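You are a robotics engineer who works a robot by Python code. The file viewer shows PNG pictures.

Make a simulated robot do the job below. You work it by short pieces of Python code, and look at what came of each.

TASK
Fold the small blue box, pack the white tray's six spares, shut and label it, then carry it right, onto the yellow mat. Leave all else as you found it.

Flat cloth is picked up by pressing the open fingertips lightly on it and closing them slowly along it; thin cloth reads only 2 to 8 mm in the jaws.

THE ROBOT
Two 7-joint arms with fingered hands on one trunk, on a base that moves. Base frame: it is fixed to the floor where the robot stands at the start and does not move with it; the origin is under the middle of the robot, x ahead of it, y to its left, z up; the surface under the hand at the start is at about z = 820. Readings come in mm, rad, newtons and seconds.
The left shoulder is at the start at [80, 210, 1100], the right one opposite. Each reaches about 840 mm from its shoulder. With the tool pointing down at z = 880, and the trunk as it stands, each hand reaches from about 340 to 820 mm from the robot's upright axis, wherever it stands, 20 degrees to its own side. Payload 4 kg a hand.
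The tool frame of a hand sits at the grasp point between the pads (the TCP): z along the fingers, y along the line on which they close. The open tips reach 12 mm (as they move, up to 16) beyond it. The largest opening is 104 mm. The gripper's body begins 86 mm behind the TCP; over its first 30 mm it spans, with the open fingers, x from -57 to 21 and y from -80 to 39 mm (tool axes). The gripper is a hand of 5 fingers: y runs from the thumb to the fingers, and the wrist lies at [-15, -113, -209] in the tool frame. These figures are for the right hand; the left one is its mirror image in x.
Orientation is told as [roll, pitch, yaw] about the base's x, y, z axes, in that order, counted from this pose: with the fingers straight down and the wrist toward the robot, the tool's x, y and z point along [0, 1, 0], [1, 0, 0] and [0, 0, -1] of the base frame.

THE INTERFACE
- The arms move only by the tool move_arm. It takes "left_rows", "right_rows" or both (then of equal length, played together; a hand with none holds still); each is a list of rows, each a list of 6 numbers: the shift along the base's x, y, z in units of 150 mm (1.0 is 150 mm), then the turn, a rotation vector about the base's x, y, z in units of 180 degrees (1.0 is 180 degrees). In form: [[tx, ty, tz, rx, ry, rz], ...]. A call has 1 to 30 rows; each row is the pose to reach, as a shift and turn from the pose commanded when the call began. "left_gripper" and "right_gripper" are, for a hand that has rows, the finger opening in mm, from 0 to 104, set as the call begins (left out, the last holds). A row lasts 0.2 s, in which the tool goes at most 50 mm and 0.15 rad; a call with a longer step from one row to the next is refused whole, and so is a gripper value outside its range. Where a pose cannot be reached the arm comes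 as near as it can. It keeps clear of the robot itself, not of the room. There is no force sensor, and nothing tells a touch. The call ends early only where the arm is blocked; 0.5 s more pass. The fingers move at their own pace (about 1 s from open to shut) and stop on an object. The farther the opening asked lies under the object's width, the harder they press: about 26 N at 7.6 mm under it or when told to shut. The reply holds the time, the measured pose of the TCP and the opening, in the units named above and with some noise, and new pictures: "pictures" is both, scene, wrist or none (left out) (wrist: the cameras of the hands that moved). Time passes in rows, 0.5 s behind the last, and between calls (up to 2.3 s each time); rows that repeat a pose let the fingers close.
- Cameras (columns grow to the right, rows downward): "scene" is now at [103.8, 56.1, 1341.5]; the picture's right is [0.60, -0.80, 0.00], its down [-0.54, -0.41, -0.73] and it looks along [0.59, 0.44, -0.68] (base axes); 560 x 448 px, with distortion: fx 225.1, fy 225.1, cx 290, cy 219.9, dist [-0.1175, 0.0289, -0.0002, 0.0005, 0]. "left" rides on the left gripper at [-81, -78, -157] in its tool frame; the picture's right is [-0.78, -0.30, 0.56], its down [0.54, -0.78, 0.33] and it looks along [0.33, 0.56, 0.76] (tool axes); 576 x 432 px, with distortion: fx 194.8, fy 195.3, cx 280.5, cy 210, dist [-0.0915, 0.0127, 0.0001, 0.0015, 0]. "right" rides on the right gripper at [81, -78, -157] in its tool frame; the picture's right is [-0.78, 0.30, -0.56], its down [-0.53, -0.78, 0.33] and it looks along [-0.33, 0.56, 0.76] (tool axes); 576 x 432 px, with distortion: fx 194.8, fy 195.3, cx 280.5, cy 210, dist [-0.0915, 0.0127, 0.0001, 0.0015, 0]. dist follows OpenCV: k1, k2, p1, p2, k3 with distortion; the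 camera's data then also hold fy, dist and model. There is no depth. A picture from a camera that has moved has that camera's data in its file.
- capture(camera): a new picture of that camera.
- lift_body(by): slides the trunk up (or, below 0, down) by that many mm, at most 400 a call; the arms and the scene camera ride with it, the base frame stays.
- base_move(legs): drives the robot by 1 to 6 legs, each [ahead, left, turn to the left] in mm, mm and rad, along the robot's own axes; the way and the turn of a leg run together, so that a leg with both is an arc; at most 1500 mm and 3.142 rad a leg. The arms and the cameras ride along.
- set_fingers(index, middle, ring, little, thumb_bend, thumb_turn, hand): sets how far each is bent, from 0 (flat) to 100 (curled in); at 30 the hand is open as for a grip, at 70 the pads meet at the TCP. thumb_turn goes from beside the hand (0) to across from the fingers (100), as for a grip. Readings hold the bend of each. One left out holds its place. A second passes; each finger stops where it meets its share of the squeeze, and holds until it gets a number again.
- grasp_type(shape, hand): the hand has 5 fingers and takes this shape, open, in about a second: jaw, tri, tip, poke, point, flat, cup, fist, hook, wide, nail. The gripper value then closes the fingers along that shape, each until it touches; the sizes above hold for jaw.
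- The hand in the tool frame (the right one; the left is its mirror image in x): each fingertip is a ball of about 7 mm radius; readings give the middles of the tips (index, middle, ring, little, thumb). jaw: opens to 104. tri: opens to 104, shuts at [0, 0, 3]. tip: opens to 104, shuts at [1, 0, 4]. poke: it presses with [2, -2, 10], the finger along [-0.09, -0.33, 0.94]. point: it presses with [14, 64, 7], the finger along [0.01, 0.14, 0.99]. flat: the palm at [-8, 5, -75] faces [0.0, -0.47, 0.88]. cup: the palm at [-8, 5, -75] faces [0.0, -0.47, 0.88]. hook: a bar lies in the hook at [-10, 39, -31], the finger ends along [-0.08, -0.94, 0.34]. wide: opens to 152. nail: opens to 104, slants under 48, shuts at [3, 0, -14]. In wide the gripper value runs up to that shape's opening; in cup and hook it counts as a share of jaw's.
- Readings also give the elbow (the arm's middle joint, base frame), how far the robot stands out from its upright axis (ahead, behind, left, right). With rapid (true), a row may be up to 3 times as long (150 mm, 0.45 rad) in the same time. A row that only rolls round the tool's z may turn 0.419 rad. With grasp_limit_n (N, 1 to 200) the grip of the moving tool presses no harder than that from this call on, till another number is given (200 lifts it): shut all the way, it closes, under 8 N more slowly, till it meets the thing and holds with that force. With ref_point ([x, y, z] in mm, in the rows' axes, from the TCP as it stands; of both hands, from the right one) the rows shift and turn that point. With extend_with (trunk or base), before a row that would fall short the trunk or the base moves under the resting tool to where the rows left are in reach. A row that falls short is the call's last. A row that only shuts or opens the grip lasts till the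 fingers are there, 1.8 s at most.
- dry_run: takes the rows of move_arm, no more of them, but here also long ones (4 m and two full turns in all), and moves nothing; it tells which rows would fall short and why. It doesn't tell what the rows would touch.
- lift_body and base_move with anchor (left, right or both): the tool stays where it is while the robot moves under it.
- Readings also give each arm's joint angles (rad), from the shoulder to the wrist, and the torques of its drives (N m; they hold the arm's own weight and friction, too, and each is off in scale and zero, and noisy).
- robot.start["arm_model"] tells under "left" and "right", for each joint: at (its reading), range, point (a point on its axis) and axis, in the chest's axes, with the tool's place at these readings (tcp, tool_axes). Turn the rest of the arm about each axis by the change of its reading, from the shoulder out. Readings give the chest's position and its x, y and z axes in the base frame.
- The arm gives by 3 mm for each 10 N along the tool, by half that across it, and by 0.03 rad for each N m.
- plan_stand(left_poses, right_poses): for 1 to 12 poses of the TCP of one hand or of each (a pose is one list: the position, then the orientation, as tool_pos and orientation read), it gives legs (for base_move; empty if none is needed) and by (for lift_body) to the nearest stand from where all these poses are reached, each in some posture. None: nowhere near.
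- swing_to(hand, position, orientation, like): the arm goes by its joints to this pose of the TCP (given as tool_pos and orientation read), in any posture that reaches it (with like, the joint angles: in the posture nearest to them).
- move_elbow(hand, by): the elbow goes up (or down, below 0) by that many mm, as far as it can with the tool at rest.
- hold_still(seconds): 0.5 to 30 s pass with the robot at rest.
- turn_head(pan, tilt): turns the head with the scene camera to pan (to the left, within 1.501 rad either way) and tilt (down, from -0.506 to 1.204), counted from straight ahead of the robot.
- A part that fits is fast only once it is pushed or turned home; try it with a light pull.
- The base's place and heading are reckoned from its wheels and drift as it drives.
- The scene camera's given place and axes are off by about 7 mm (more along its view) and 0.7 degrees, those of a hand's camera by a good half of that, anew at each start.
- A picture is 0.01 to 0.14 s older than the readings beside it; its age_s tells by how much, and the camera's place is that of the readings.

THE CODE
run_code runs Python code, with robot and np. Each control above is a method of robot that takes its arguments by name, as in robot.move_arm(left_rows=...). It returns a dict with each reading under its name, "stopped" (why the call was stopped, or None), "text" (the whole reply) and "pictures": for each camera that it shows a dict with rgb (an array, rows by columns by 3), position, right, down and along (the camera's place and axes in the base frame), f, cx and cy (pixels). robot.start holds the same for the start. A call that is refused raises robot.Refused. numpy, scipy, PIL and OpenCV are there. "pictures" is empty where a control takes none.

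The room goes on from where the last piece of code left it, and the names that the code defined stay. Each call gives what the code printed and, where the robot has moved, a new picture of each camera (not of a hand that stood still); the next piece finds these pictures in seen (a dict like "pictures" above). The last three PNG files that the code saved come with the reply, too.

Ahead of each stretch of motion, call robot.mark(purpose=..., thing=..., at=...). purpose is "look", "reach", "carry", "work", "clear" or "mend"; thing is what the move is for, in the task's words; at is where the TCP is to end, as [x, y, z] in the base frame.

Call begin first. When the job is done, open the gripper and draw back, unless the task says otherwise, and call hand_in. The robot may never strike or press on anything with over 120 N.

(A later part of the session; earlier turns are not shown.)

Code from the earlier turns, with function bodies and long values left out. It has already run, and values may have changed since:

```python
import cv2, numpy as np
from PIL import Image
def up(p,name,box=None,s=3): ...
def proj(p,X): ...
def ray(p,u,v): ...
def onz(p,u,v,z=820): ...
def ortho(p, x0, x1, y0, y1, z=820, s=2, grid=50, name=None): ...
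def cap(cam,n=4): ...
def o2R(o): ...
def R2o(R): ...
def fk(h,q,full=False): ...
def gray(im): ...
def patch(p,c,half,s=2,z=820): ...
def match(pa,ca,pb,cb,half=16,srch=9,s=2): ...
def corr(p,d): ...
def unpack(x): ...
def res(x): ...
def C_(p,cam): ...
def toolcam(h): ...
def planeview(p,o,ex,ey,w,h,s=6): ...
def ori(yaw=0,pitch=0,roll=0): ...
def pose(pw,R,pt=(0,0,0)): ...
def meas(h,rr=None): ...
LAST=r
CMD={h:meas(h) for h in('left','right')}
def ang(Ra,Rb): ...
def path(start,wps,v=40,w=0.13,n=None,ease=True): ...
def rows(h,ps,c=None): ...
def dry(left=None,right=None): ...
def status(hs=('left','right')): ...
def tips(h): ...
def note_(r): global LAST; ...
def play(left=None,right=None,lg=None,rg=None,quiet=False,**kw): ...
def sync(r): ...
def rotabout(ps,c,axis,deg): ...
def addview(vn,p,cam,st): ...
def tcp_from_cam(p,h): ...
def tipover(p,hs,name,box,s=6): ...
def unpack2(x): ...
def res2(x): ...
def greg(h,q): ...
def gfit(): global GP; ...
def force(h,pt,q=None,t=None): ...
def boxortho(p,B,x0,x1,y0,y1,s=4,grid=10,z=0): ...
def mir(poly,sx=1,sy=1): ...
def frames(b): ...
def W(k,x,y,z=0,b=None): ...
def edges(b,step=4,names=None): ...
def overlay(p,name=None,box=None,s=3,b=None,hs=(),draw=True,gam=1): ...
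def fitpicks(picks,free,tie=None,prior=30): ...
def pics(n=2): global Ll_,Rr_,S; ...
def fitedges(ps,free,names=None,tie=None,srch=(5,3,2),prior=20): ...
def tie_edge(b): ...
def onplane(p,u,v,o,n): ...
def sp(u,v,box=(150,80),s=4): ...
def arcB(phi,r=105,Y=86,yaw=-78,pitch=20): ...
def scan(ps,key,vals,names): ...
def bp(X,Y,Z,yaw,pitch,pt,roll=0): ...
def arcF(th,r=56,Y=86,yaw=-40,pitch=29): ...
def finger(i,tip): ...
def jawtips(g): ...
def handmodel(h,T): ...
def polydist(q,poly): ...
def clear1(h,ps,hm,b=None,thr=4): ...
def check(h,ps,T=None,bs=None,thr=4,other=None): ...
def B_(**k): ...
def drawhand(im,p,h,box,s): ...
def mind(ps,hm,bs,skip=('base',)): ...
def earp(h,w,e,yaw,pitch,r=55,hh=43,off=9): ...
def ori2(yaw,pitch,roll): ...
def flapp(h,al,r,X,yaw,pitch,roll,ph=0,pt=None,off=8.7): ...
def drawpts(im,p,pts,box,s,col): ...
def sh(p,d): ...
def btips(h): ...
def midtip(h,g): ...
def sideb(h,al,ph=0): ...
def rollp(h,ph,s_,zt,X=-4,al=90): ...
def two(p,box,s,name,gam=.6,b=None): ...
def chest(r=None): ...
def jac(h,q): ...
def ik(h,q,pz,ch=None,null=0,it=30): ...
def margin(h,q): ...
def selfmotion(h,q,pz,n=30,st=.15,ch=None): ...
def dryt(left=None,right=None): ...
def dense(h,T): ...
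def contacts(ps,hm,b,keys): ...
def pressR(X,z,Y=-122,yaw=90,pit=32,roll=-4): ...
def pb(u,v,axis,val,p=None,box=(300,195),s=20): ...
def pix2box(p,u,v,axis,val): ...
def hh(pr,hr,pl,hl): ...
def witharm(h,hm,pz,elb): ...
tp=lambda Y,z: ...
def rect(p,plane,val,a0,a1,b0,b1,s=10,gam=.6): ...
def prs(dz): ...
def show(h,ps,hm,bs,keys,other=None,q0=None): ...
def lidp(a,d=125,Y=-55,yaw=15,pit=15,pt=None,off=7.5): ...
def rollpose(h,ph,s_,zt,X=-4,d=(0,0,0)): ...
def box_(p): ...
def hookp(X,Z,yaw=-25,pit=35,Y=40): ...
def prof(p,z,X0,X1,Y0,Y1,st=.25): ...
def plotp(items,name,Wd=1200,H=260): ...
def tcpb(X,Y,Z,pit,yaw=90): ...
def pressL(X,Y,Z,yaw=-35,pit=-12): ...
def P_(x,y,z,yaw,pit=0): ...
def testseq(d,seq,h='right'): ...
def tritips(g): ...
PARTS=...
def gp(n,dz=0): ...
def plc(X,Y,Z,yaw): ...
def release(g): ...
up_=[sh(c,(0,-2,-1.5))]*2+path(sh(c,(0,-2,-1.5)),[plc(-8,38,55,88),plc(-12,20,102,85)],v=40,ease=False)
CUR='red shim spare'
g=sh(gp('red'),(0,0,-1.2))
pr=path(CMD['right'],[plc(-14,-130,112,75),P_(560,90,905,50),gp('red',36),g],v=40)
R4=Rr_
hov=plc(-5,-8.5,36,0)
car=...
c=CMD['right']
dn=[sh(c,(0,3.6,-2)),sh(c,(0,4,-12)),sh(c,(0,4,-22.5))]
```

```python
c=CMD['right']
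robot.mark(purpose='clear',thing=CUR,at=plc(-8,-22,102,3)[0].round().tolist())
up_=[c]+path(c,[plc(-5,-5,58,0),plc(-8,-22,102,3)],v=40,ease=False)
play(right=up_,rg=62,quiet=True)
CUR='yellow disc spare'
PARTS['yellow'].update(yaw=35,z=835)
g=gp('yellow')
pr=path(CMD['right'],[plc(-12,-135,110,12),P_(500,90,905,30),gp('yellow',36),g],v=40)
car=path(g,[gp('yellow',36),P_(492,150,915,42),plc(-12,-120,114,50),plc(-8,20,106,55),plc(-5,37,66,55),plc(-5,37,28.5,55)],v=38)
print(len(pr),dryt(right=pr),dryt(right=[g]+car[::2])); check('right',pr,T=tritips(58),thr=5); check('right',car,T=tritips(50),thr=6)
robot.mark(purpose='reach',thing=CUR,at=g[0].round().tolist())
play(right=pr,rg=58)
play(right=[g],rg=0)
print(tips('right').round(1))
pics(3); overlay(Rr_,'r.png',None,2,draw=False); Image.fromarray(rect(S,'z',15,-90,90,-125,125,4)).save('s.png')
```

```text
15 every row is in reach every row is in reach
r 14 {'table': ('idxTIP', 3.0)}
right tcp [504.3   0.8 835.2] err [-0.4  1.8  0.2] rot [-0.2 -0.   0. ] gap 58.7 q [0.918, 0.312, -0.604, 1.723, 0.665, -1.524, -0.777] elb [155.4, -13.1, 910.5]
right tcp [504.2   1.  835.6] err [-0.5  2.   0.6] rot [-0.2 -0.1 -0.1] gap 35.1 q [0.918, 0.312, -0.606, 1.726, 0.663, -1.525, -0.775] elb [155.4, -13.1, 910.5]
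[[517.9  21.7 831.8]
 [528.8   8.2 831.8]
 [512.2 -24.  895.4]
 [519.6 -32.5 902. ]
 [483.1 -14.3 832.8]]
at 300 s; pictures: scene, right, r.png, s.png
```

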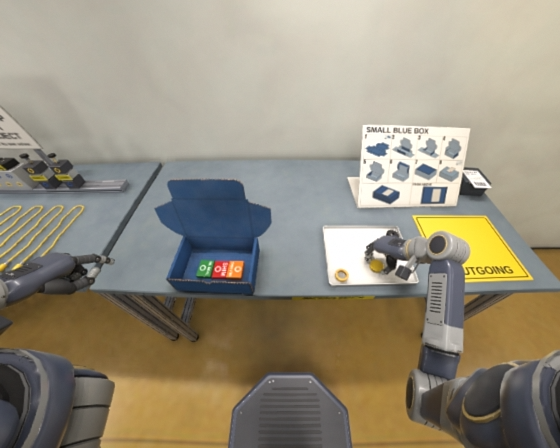

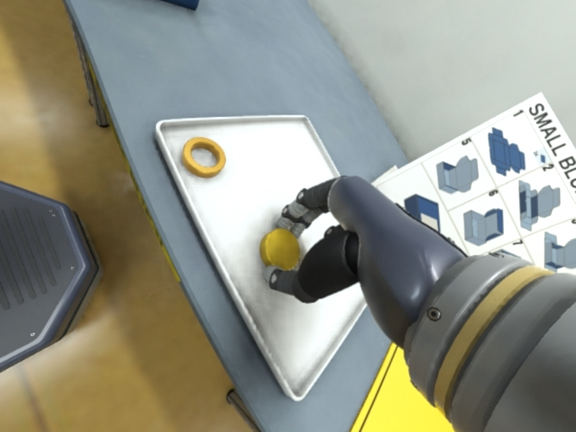

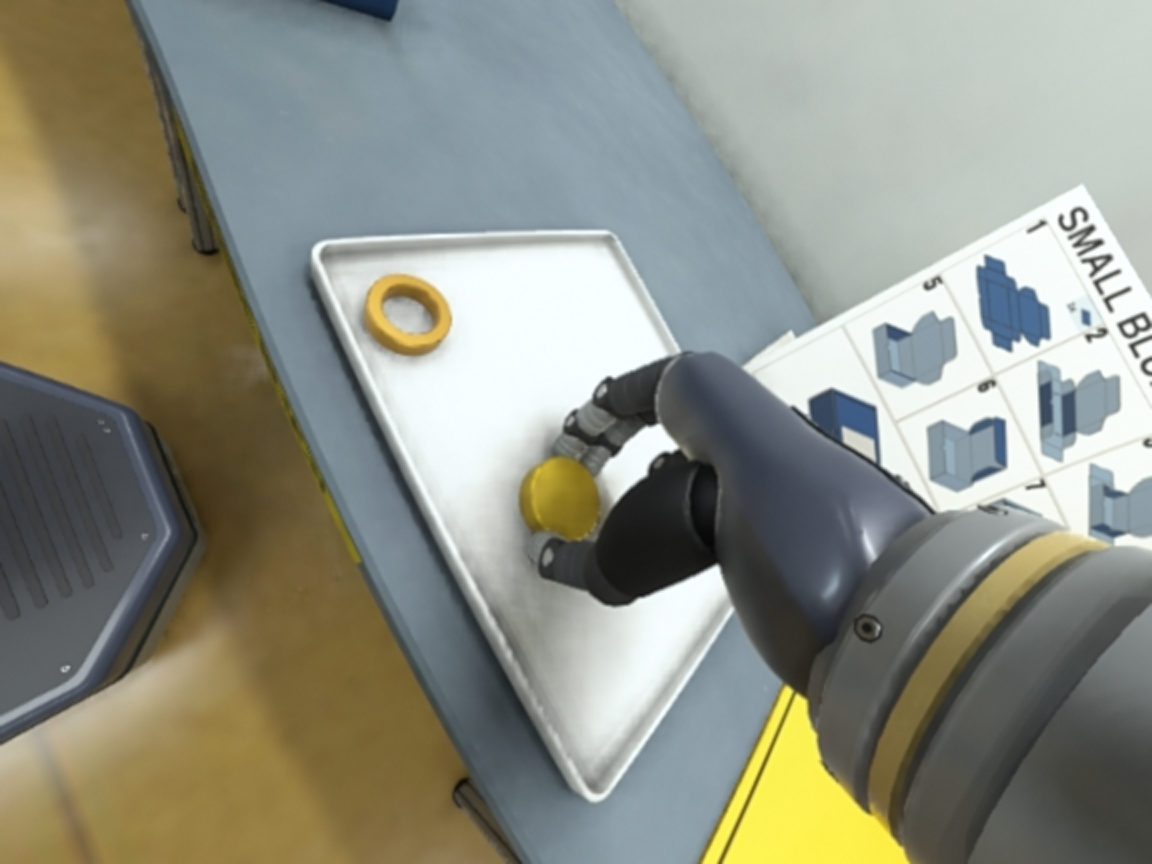

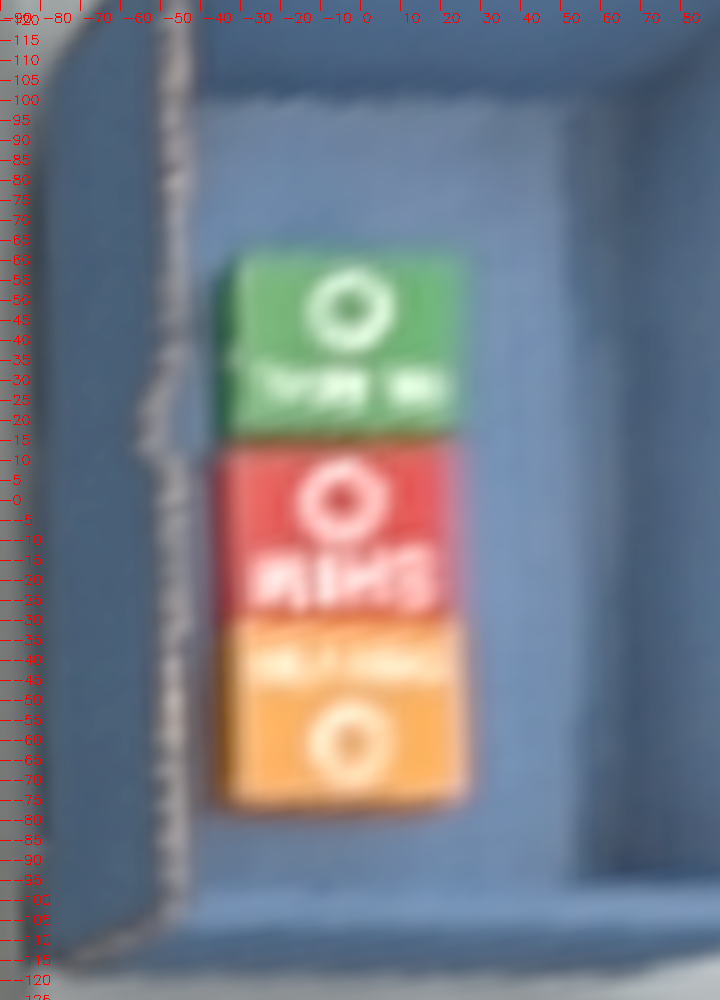

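```python
R5=Rr_
car=path(CMD['right'],[gp('yellow',36),P_(492,150,915,42),plc(-12,-120,114,50),plc(-8,22,106,55),plc(-5,39,64,55),plc(-5,39,25.8,55)],v=38)
robot.mark(purpose='carry',thing=CUR,at=car[-1][0].round().tolist())
play(right=car)
print(btips('right'),force('right',[0,0,0]))
pics(3); overlay(Rr_,'r.png',(150,80,420,380),3,draw=False,gam=.7)
Image.fromarray(np.hstack([ortho(R5,430,510,70,160,z=833,s=6,grid=10),ortho(R4,430,510,70,160,z=833,s=6,grid=10)])).save('a.png')
print(R5['position'],R4['position'])
```

```text
right tcp [491.4 521.1 848.9] err [2.7 0.2 1.2] rot [ 0.2  0.  -0.2] gap 35.1 q [-0.464, 0.902, -0.833, 1.026, 0.471, -1.066, 0.257] elb [330.8, 143.8, 1003.5]
[[  3.6  63.3  23.4]
 [ 18.1  53.   24. ]
 [ 15.1  20.6  91.8]
 [ 25.4  13.4  97.9]
 [-18.2  18.7  24.4]] (array([ 0. , -1.7,  2. ]), array([-0.29,  0.49, -0.27, -0.48,  0.03, -0.04, -0.12]))
[389.7129  22.4725 992.4337] [468.7482   5.7682 992.651 ]
at 304 s; pictures: scene, right, r.png, a.png
```

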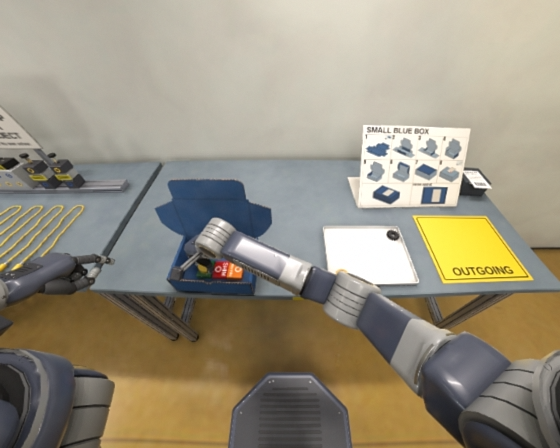

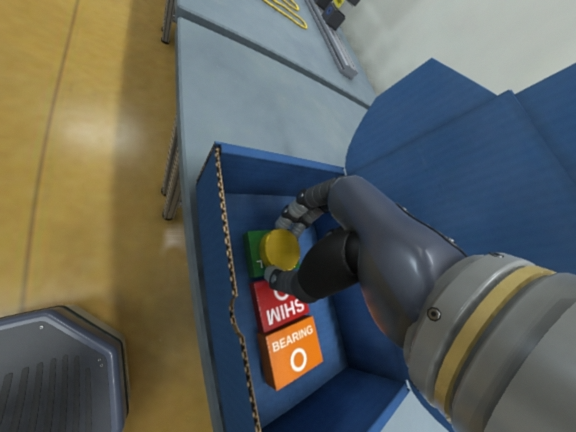

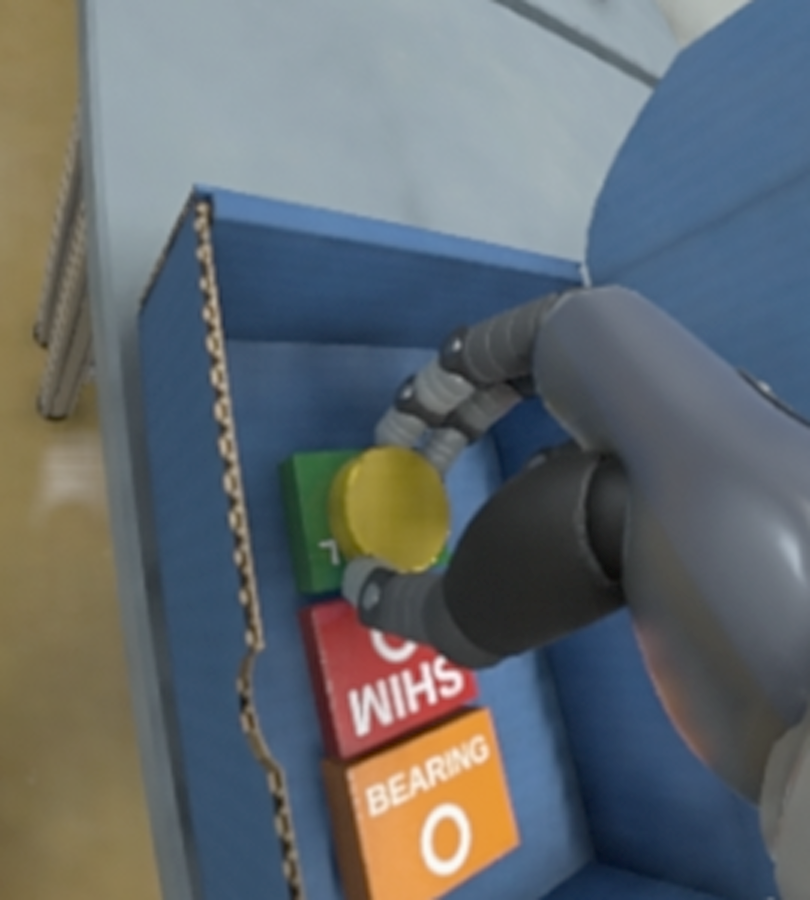

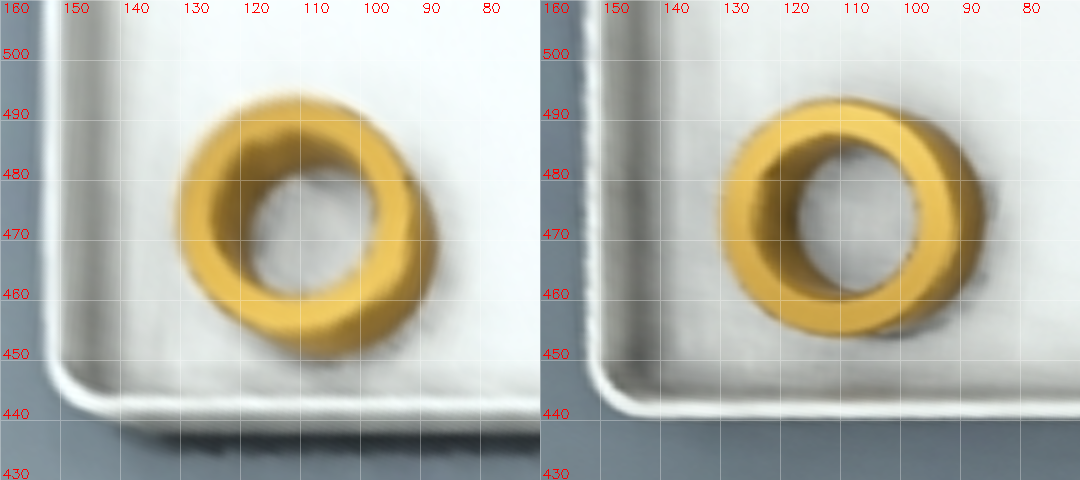

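```python
c=CMD['right']
robot.mark(purpose='clear',thing=CUR,at=plc(-10,20,104,55)[0].round().tolist())
up_=[c]+path(c,[plc(-6,37,64,55),plc(-10,20,104,55)],v=40,ease=False)
play(right=up_,rg=49,quiet=True)
CUR='brass ring spare'
PARTS['ring'].update(yaw=52,z=834.3,c=(474.5,107.8))
g=gp('ring')
pr=path(CMD['right'],[plc(-14,-135,110,54),P_(474,165,905,52),gp('ring',36),g],v=38)
car=path(g,[gp('ring',36),P_(476,190,915,56),plc(-14,-130,116,66),plc(-8,-60,102,70),plc(-5,-55,66,70),plc(-5,-55,29,70)],v=38)
print(len(pr),dryt(right=pr),dryt(right=[g]+car[::2])); check('right',pr,T=tritips(49),thr=5); check('right',car,T=tritips(48),thr=6)
robot.mark(purpose='reach',thing=CUR,at=g[0].round().tolist())
play(right=pr)
play(right=[g],rg=0)
print(tips('right').round(1))
pics(3); overlay(Rr_,'r.png',(180,130,400,330),4,draw=False); Image.fromarray(rect(S,'z',25,-90,90,-125,125,4)).save('s.png')
```

```text
14 every row is in reach every row is in reach
r 13 {'table': ('idxTIP', 2.3)}
right tcp [474.6 108.9 834.9] err [0.1 1.1 0.6] rot [ 0.1 -0.2  0.1] gap 48.5 q [0.803, 0.239, -0.744, 1.817, 0.672, -1.552, -0.801] elb [150.1, 2.7, 905.9]
right tcp [474.3 108.7 835.1] err [-0.2  0.9  0.8] rot [-0.1 -0.   0.1] gap 37.1 q [0.801, 0.239, -0.744, 1.817, 0.67, -1.553, -0.798] elb [150.1, 2.7, 905.9]
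[[481.9 132.9 831.4]
 [495.8 122.  831.3]
 [489.3  87.4 891. ]
 [498.   80.5 897.1]
 [457.8  86.7 831.4]]
at 311 s; pictures: scene, right, r.png, s.png
```

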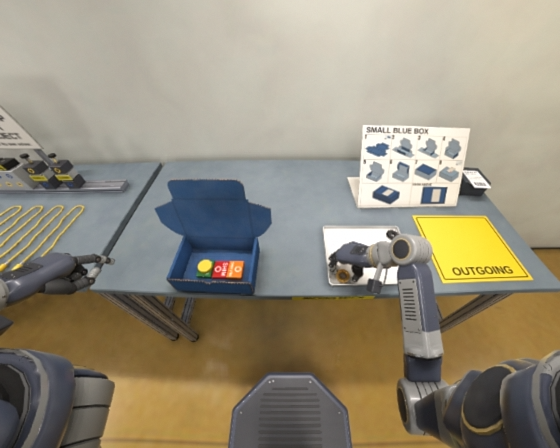

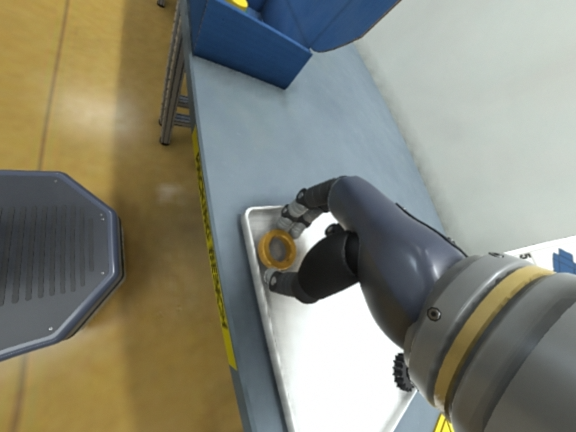

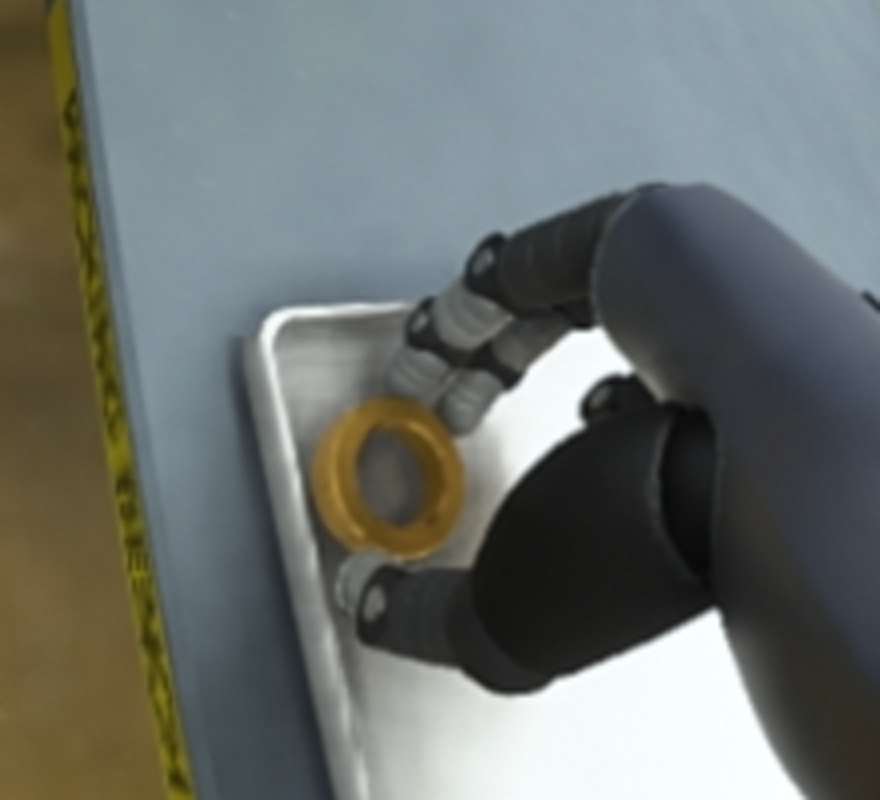

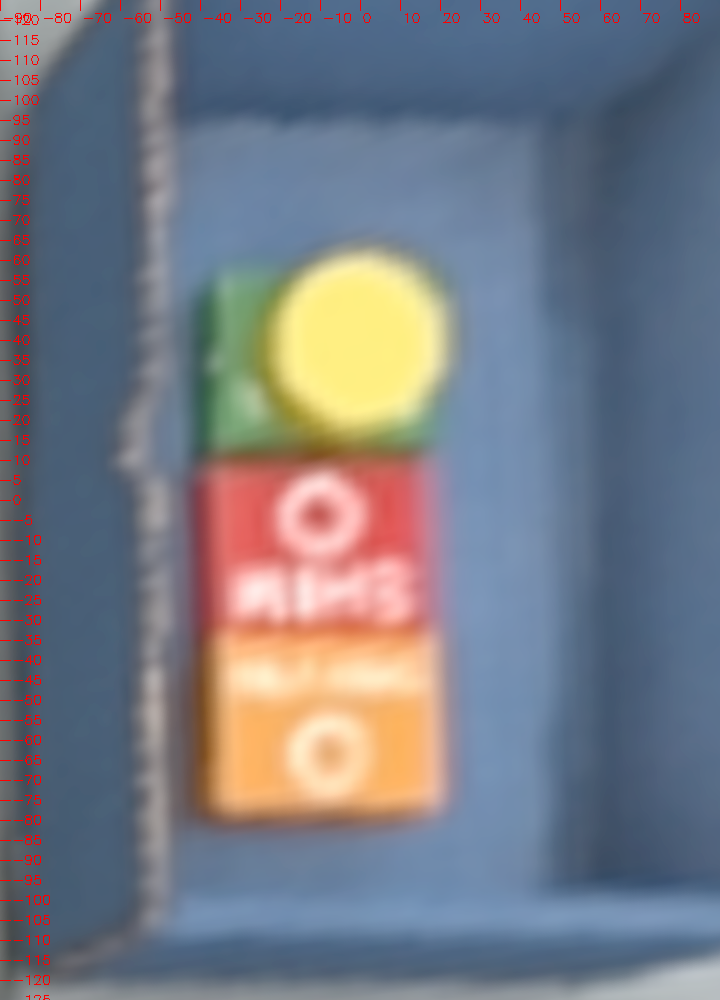

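```python
R6=Rr_
car=path(CMD['right'],[gp('ring',36),P_(476,190,915,56),plc(-14,-130,116,66),plc(-8,-60,102,70),plc(-6,-55,66,70),plc(-6,-55,28.5,70)],v=38)
robot.mark(purpose='carry',thing=CUR,at=car[-1][0].round().tolist())
play(right=car)
print(btips('right'),force('right',[0,0,0]))
pics(3); overlay(Rr_,'r.png',(150,80,420,380),3,draw=False,gam=.7)
ortho(S,570,680,-130,-40,z=835,s=6,grid=10,name='a.png')
```

```text
right tcp [490.1 427.6 852.3] err [4.2 0.6 1.9] rot [-0.1 -0.  -0.1] gap 0.0 q [-0.14, 0.756, -0.867, 1.316, 0.689, -1.183, -0.197] elb [315.6, 66.1, 970.7]
[[ -9.  -48.7  25.6]
 [  7.  -56.   27.9]
 [ 20.3 -68.3  95.9]
 [ 30.8 -71.8 100.9]
 [ -3.5 -58.3  28.7]] (array([ 0.9, -0.1,  2. ]), array([-0.13,  0.51, -0.12, -0.53,  0.09, -0.04, -0.1 ]))
at 314 s; pictures: scene, right, r.png, a.png
```

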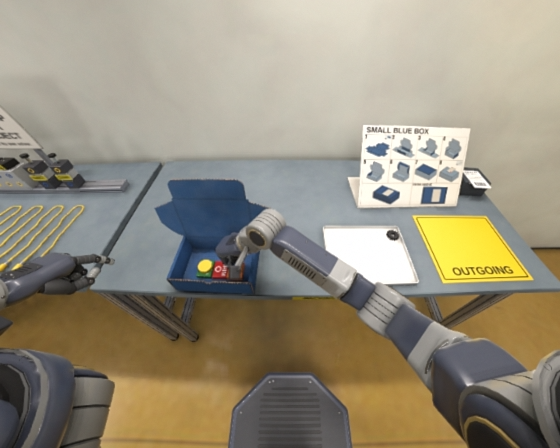

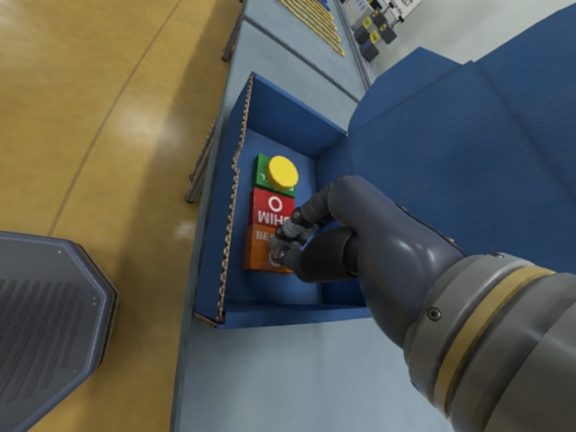

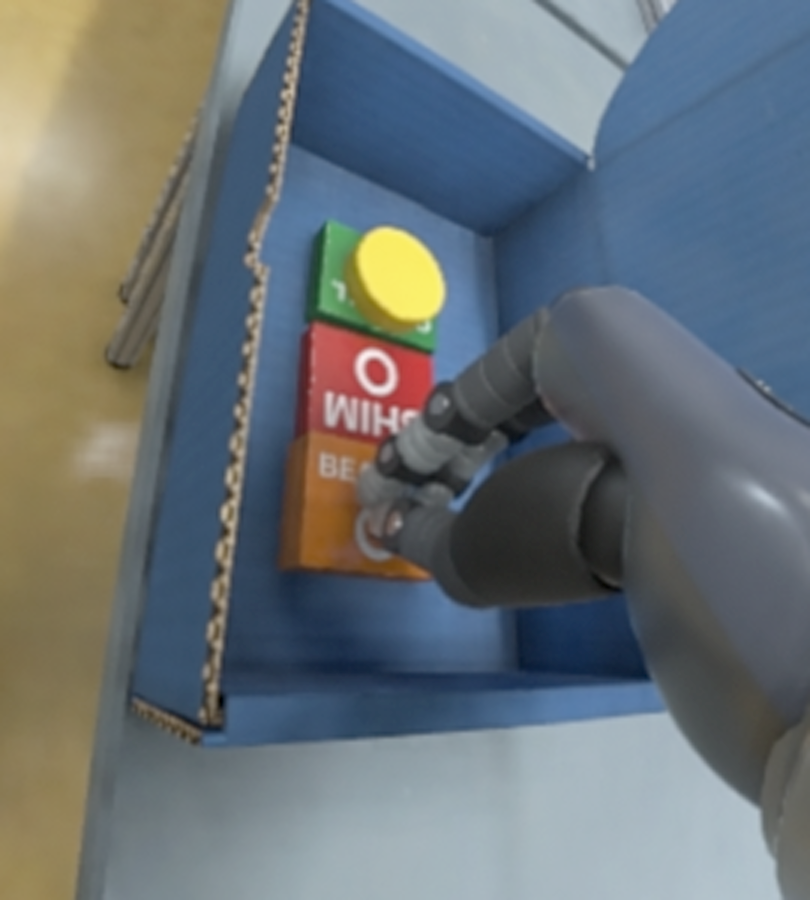

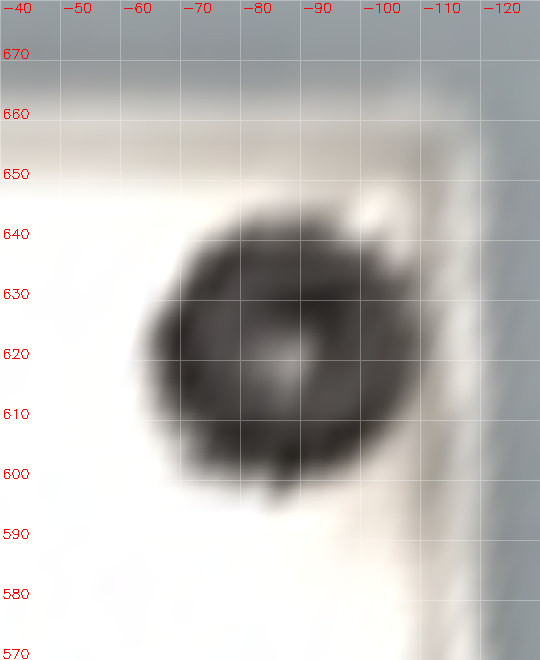

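```python
pics(4)
overlay(S,'s.png',(230,200,440,340),5,draw=False)
overlay(Ll_,'l.png',None,2,draw=False)
overlay(Rr_,'r.png',None,2,draw=False)
```

```text
at 314 s; pictures: s.png, l.png, r.png
```

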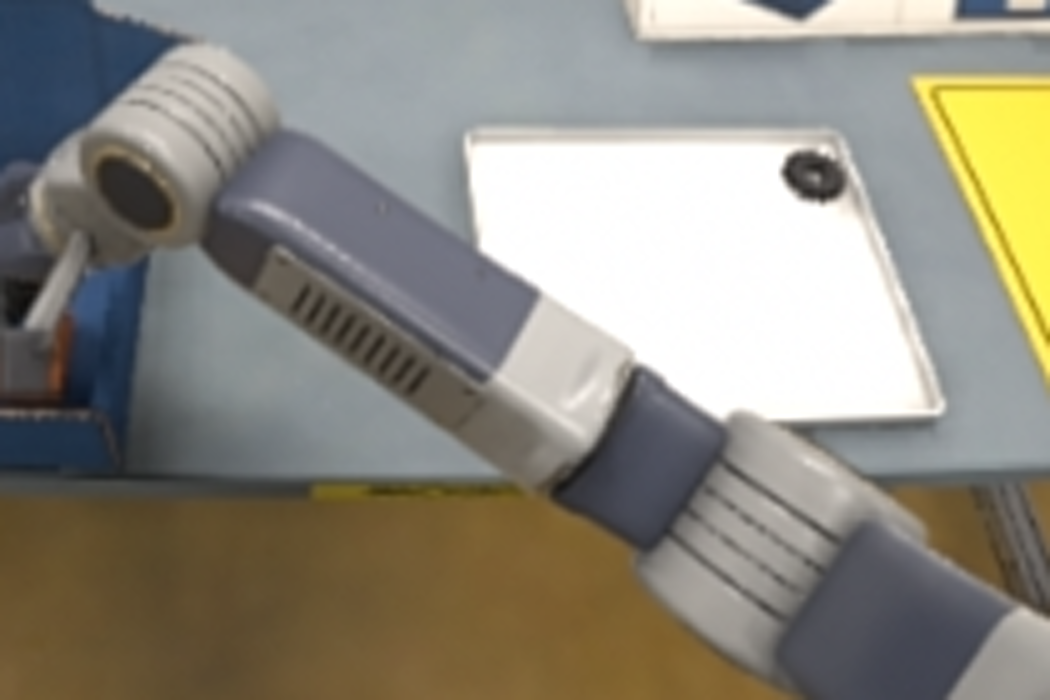

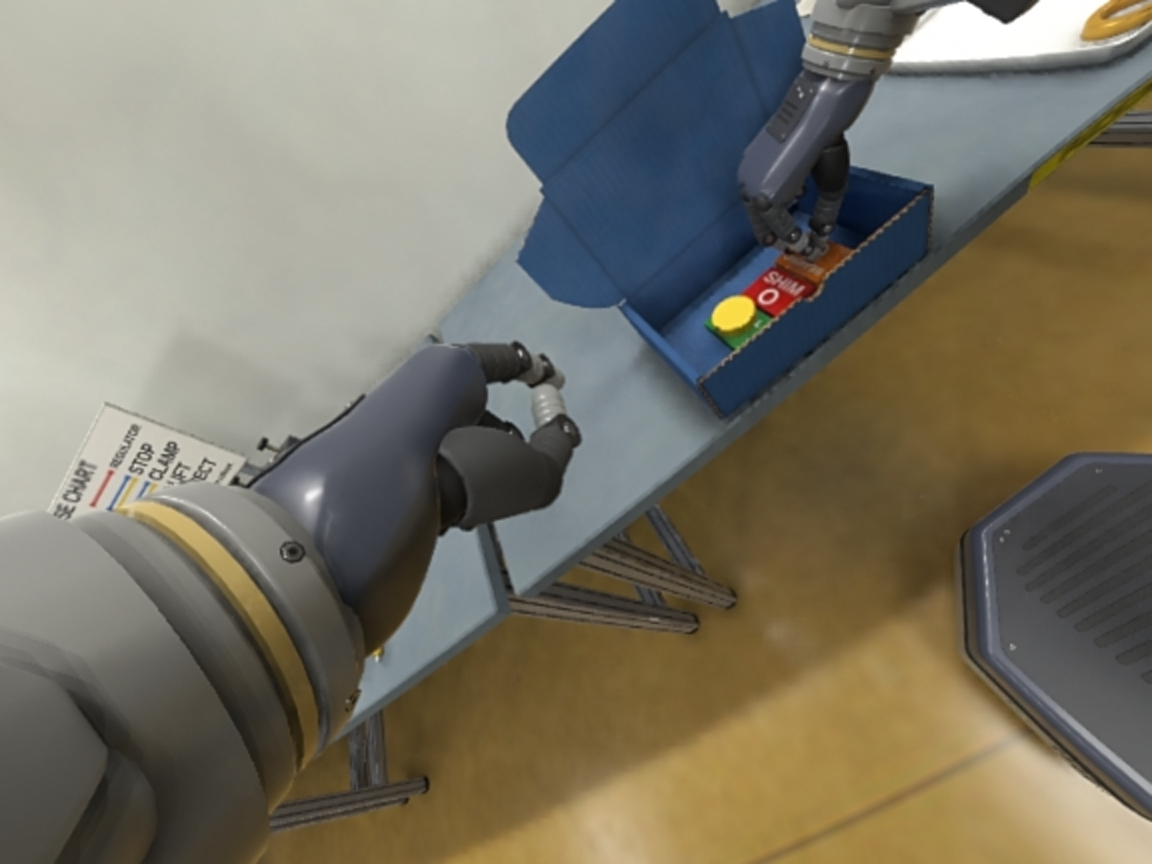

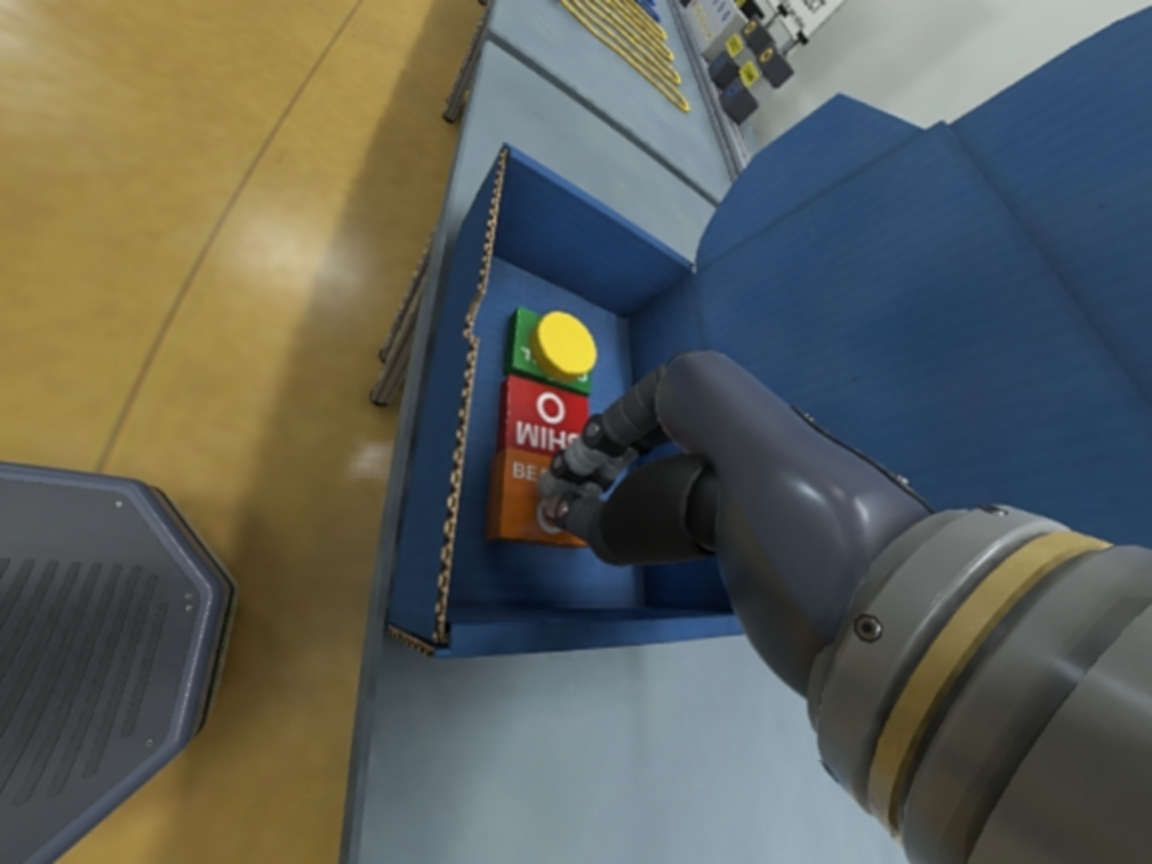

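```python
c=CMD['right']
hov=P_(474,109,880,55)
pr=path(c,[plc(-6,-56,66,70),plc(-10,-66,102,68),plc(-14,-140,110,64),P_(474,165,905,57),hov],v=38)
print(len(pr),dryt(right=pr)); check('right',pr,thr=5)
robot.mark(purpose='mend',thing=CUR,at=[474,109,835])
play(right=pr)
note_(robot.grasp_type(shape='nail',hand='right'))
print(LAST['right_fingertips'],LAST['right_finger_gap'])
pics(4)
ortho(Rr_,430,520,60,160,z=834,s=8,grid=10,name='a.png'); overlay(Rr_,'r.png',(150,100,420,380),3,draw=False); print(Rr_['position'])
```

```text
12 every row is in reach
right tcp [475.8 108.2 878.9] err [ 1.8 -0.8 -1.1] rot [ 0.   0.1 -0.2] gap 0.0 q [0.787, 0.368, -0.752, 1.868, 0.77, -1.656, -0.707] elb [175.3, -23.7, 918.2]
[[0.9, 57.3, 3.1], [-9.1, -5.3, -46.1], [-24.9, -6.8, -58.0], [-35.8, -7.4, -64.9], [-0.5, -55.7, 2.3]] 97.9
[ 361.3776   91.6261 1035.9466]
at 318 s; pictures: scene, right, a.png, r.png
```

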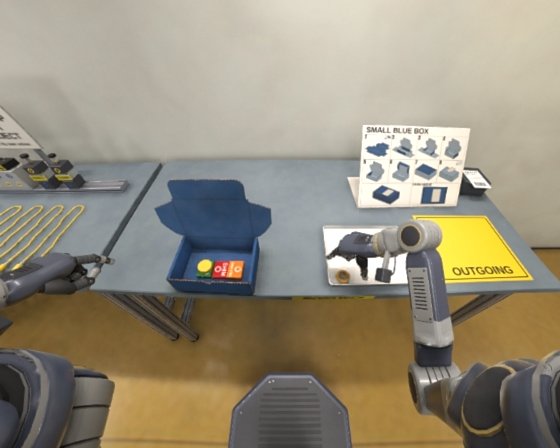

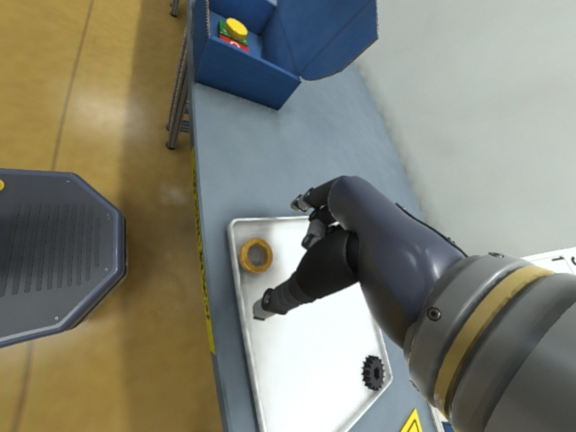

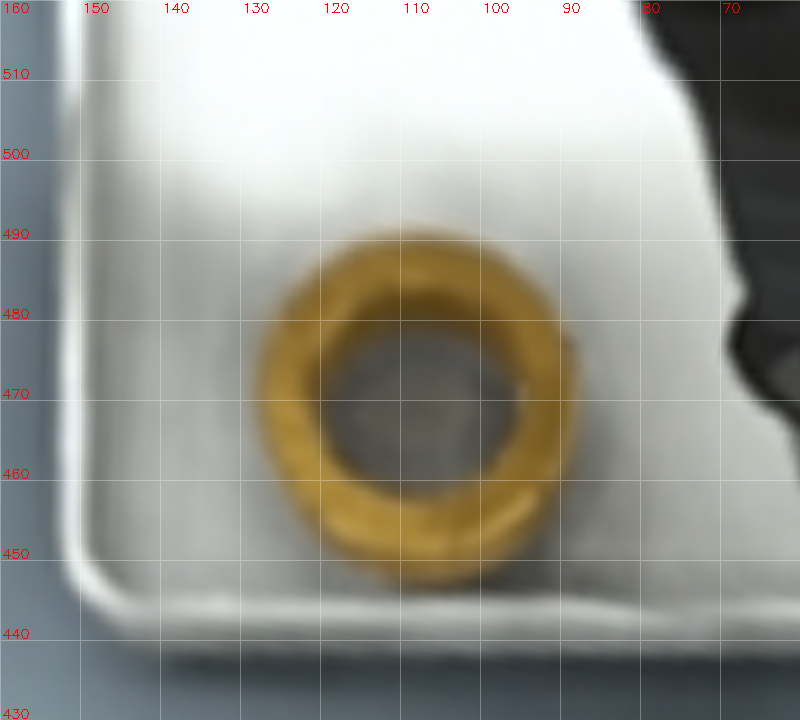

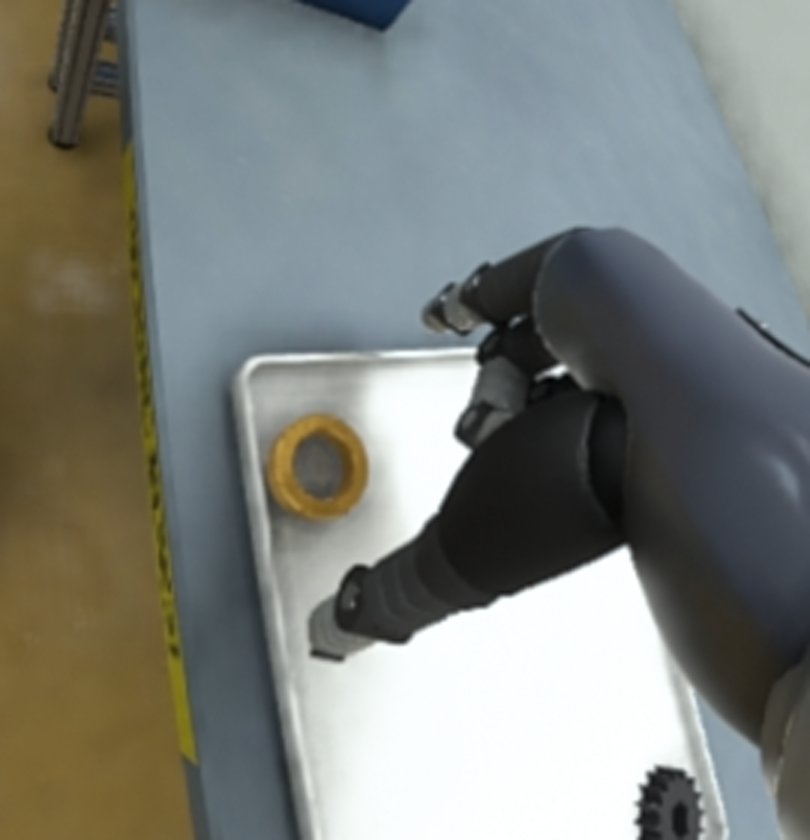

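```python
PARTS['ring'].update(yaw=65,z=835,c=(470.6,107.2))
pr=path(CMD['right'],[gp('ring',22),gp('ring',5)],n=5)
play(right=pr,rg=48)
print(LAST['right_fingertips'],tips('right').round(1),force('right',[0,0,0]))
pics(4)
overlay(Rr_,'r.png',(230,180,330,320),8,draw=False,gam=.7); ortho(Rr_,430,520,60,160,z=834,s=8,grid=10,name='a.png')
```

```text
right tcp [471.7 107.7 841.8] err [1.1 0.5 1.8] rot [ 0.1 -0.   0.1] gap 47.4 q [0.81, 0.342, -0.77, 1.749, 0.824, -1.637, -0.953] elb [169.1, -19.2, 912.8]
[[1.3, 29.8, -12.9], [-9.1, -4.5, -46.4], [-25.5, -7.5, -54.5], [-35.9, -8.0, -61.9], [1.3, -31.2, -14.2]] [[483.  135.3 854.7]
 [478.   99.7 888.2]
 [491.7  90.1 896.3]
 [500.9  85.3 903.7]
 [457.4  79.9 856. ]] (array([ 0.2, -0.1, -1. ]), array([-0.61,  0.67, -0.09, -0.3 , -0.  , -0.06, -0.07]))
at 319 s; pictures: scene, right, r.png, a.png
```

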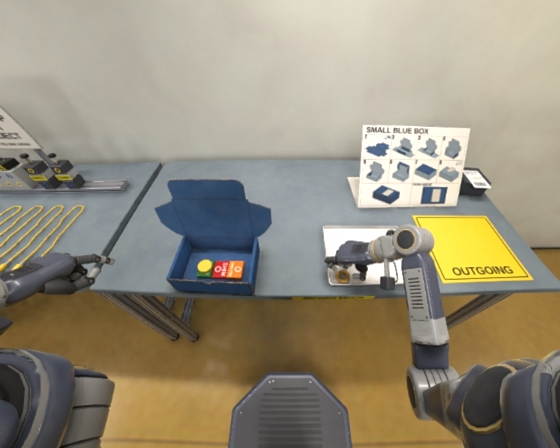

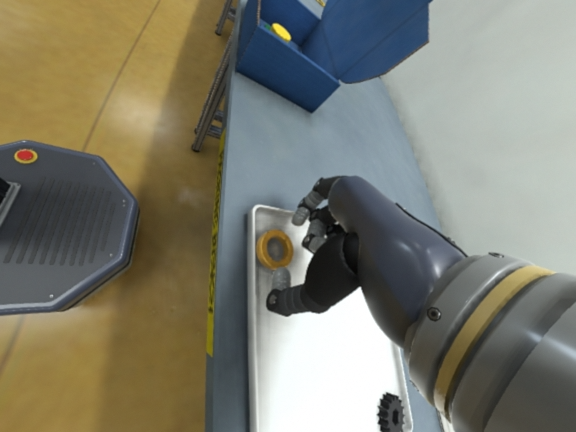

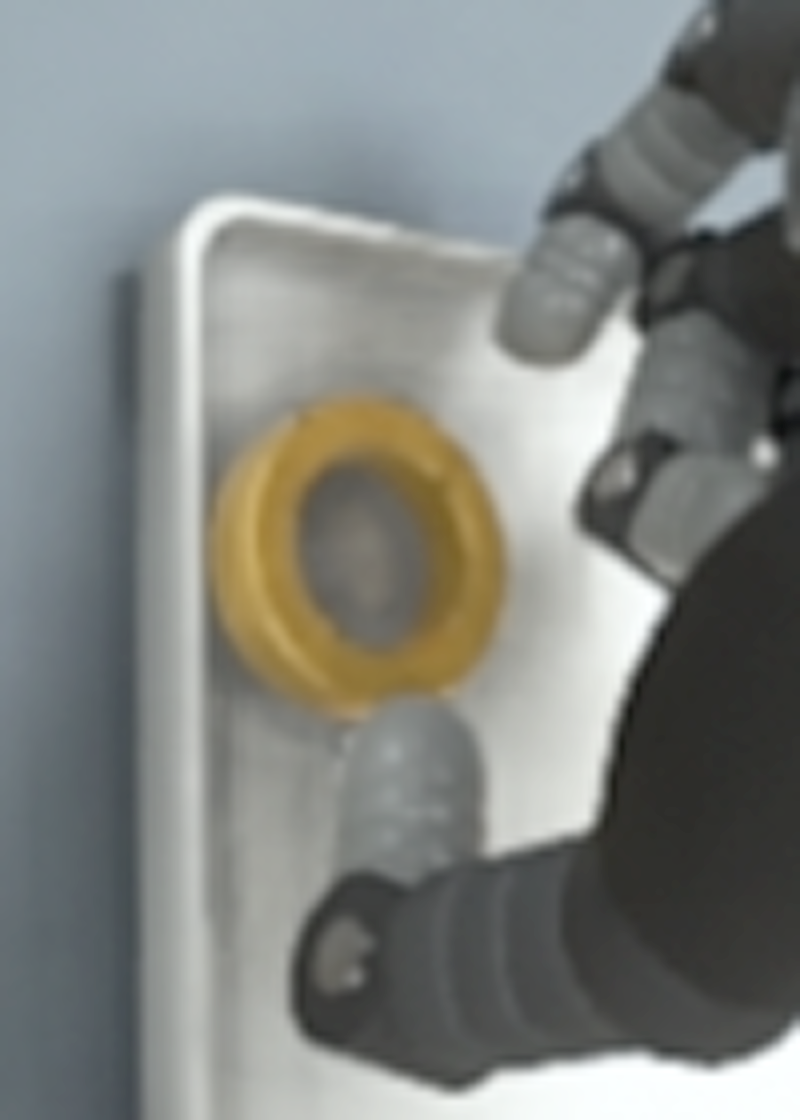

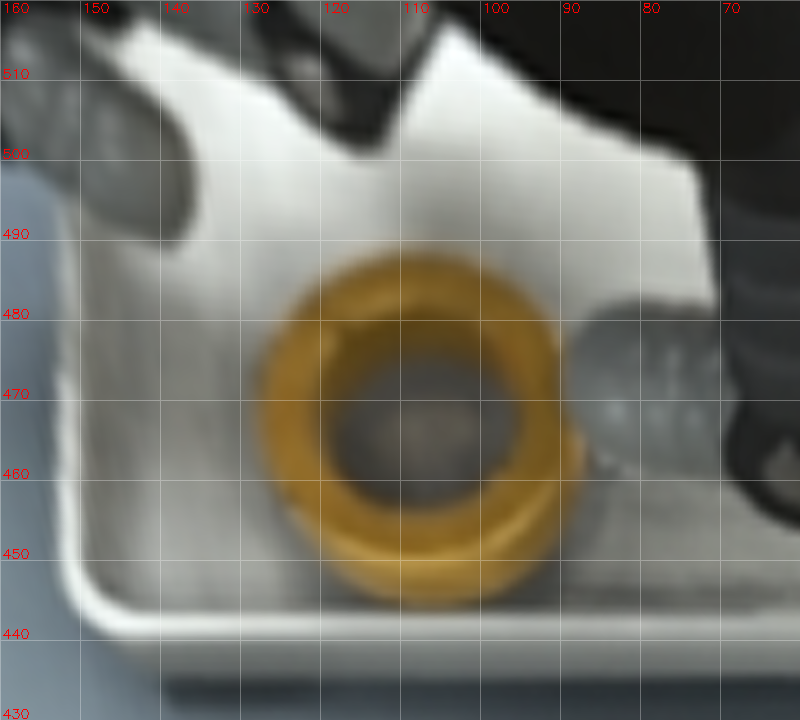

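```python
p0,R0=meas('right')
def intool(u,v,x):
    d=ray(Rr_,u,v); o=R0.T@(Rr_['position']-p0); d=R0.T@d; t=(x-o[0])/d[0]; return (o+t*d).round(1)
print('thumb IP',intool(230+350/8,180+955/8,10),'tip',intool(230+412/8,180+765/8,1.3))
print('idx DIP',intool(230+572/8,180+180/8,8),'PIP',intool(230+703/8,180+20/8,10),'tip',intool(230+548/8,180+310/8,1.3))
print('mid DIP',intool(230+615/8,180+475/8,-2))
pics(10); overlay(Rr_,'r.png',(255,195,325,315),10,draw=False,gam=.6,hs=['right'])
```

```text
thumb IP [ 10.  -54.6 -28.3] tip [  1.3 -31.5 -13.9]
idx DIP [  8.   42.9 -19.8] PIP [ 10.   56.5 -42. ] tip [  1.3  29.4 -12.4]
mid DIP [ -2.    1.9 -31.2]
at 319 s; pictures: r.png
```

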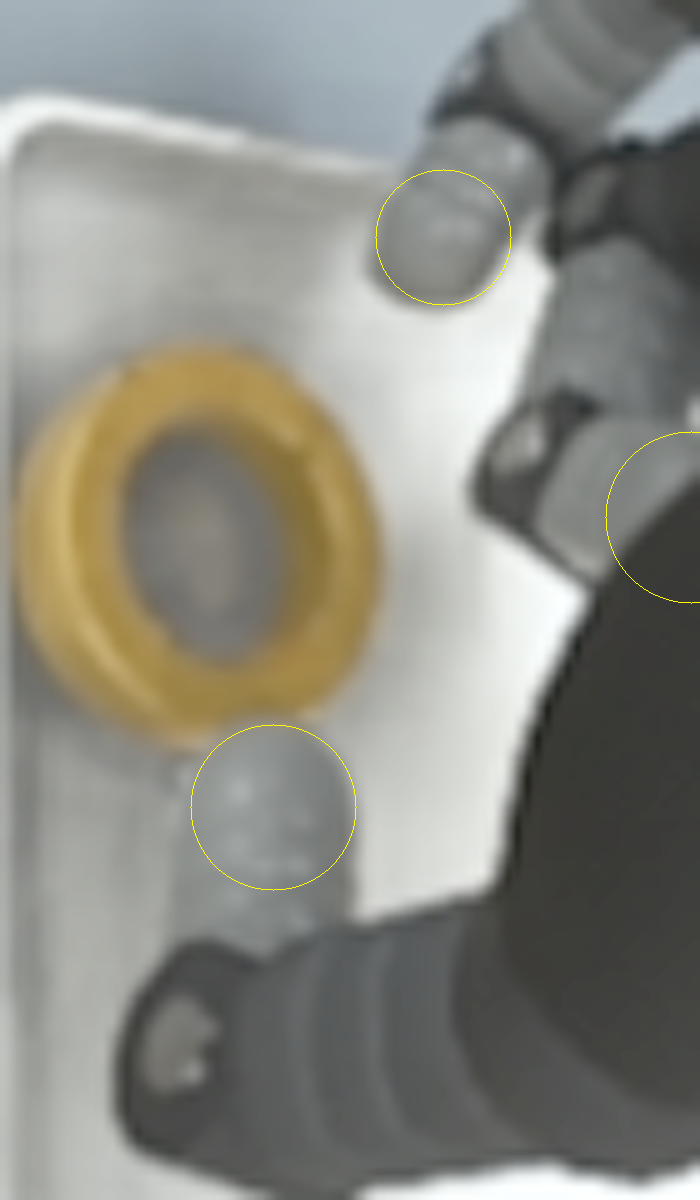

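```python
ps=85; u=np.array([np.cos(np.radians(ps)),np.sin(np.radians(ps)),0]); R_=ori(ps)
c0=np.array([469.6,107.4,0])-R_[:,0]*1.3
def np_(off,z): return (c0+u*off+[0,0,z],R_)
pr=path(CMD['right'],[np_(-0.5,832)],n=3)+[np_(-1,825),np_(-7,821),np_(-13,816.5)]
print(dryt(right=pr))
play(right=pr)
print(tips('right').round(1),force('right',[0,0,-13]))
pics(4)
overlay(Rr_,'r.png',(245,185,335,315),8,draw=False,gam=.7); ortho(Rr_,430,520,40,160,z=834,s=7,grid=10,name='a.png')
```

```text
every row is in reach
right tcp [469.2  94.6 817.6] err [-0.6  0.3  1.1] rot [-0.2  0.1 -0.2] gap 48.0 q [0.791, 0.45, -0.785, 1.546, 0.974, -1.721, -1.288] elb [194.4, -42.1, 924.1]
[[471.2 125.6 831.3]
 [477.7  90.5 864.7]
 [494.   85.  872.1]
 [504.3  83.6 879.5]
 [465.1  63.7 831.9]] (array([-0.5,  0.3,  2. ]), array([ 0.01,  0.03,  0.23, -0.32,  0.06, -0.01, -0.07]))
at 321 s; pictures: scene, right, r.png, a.png
```

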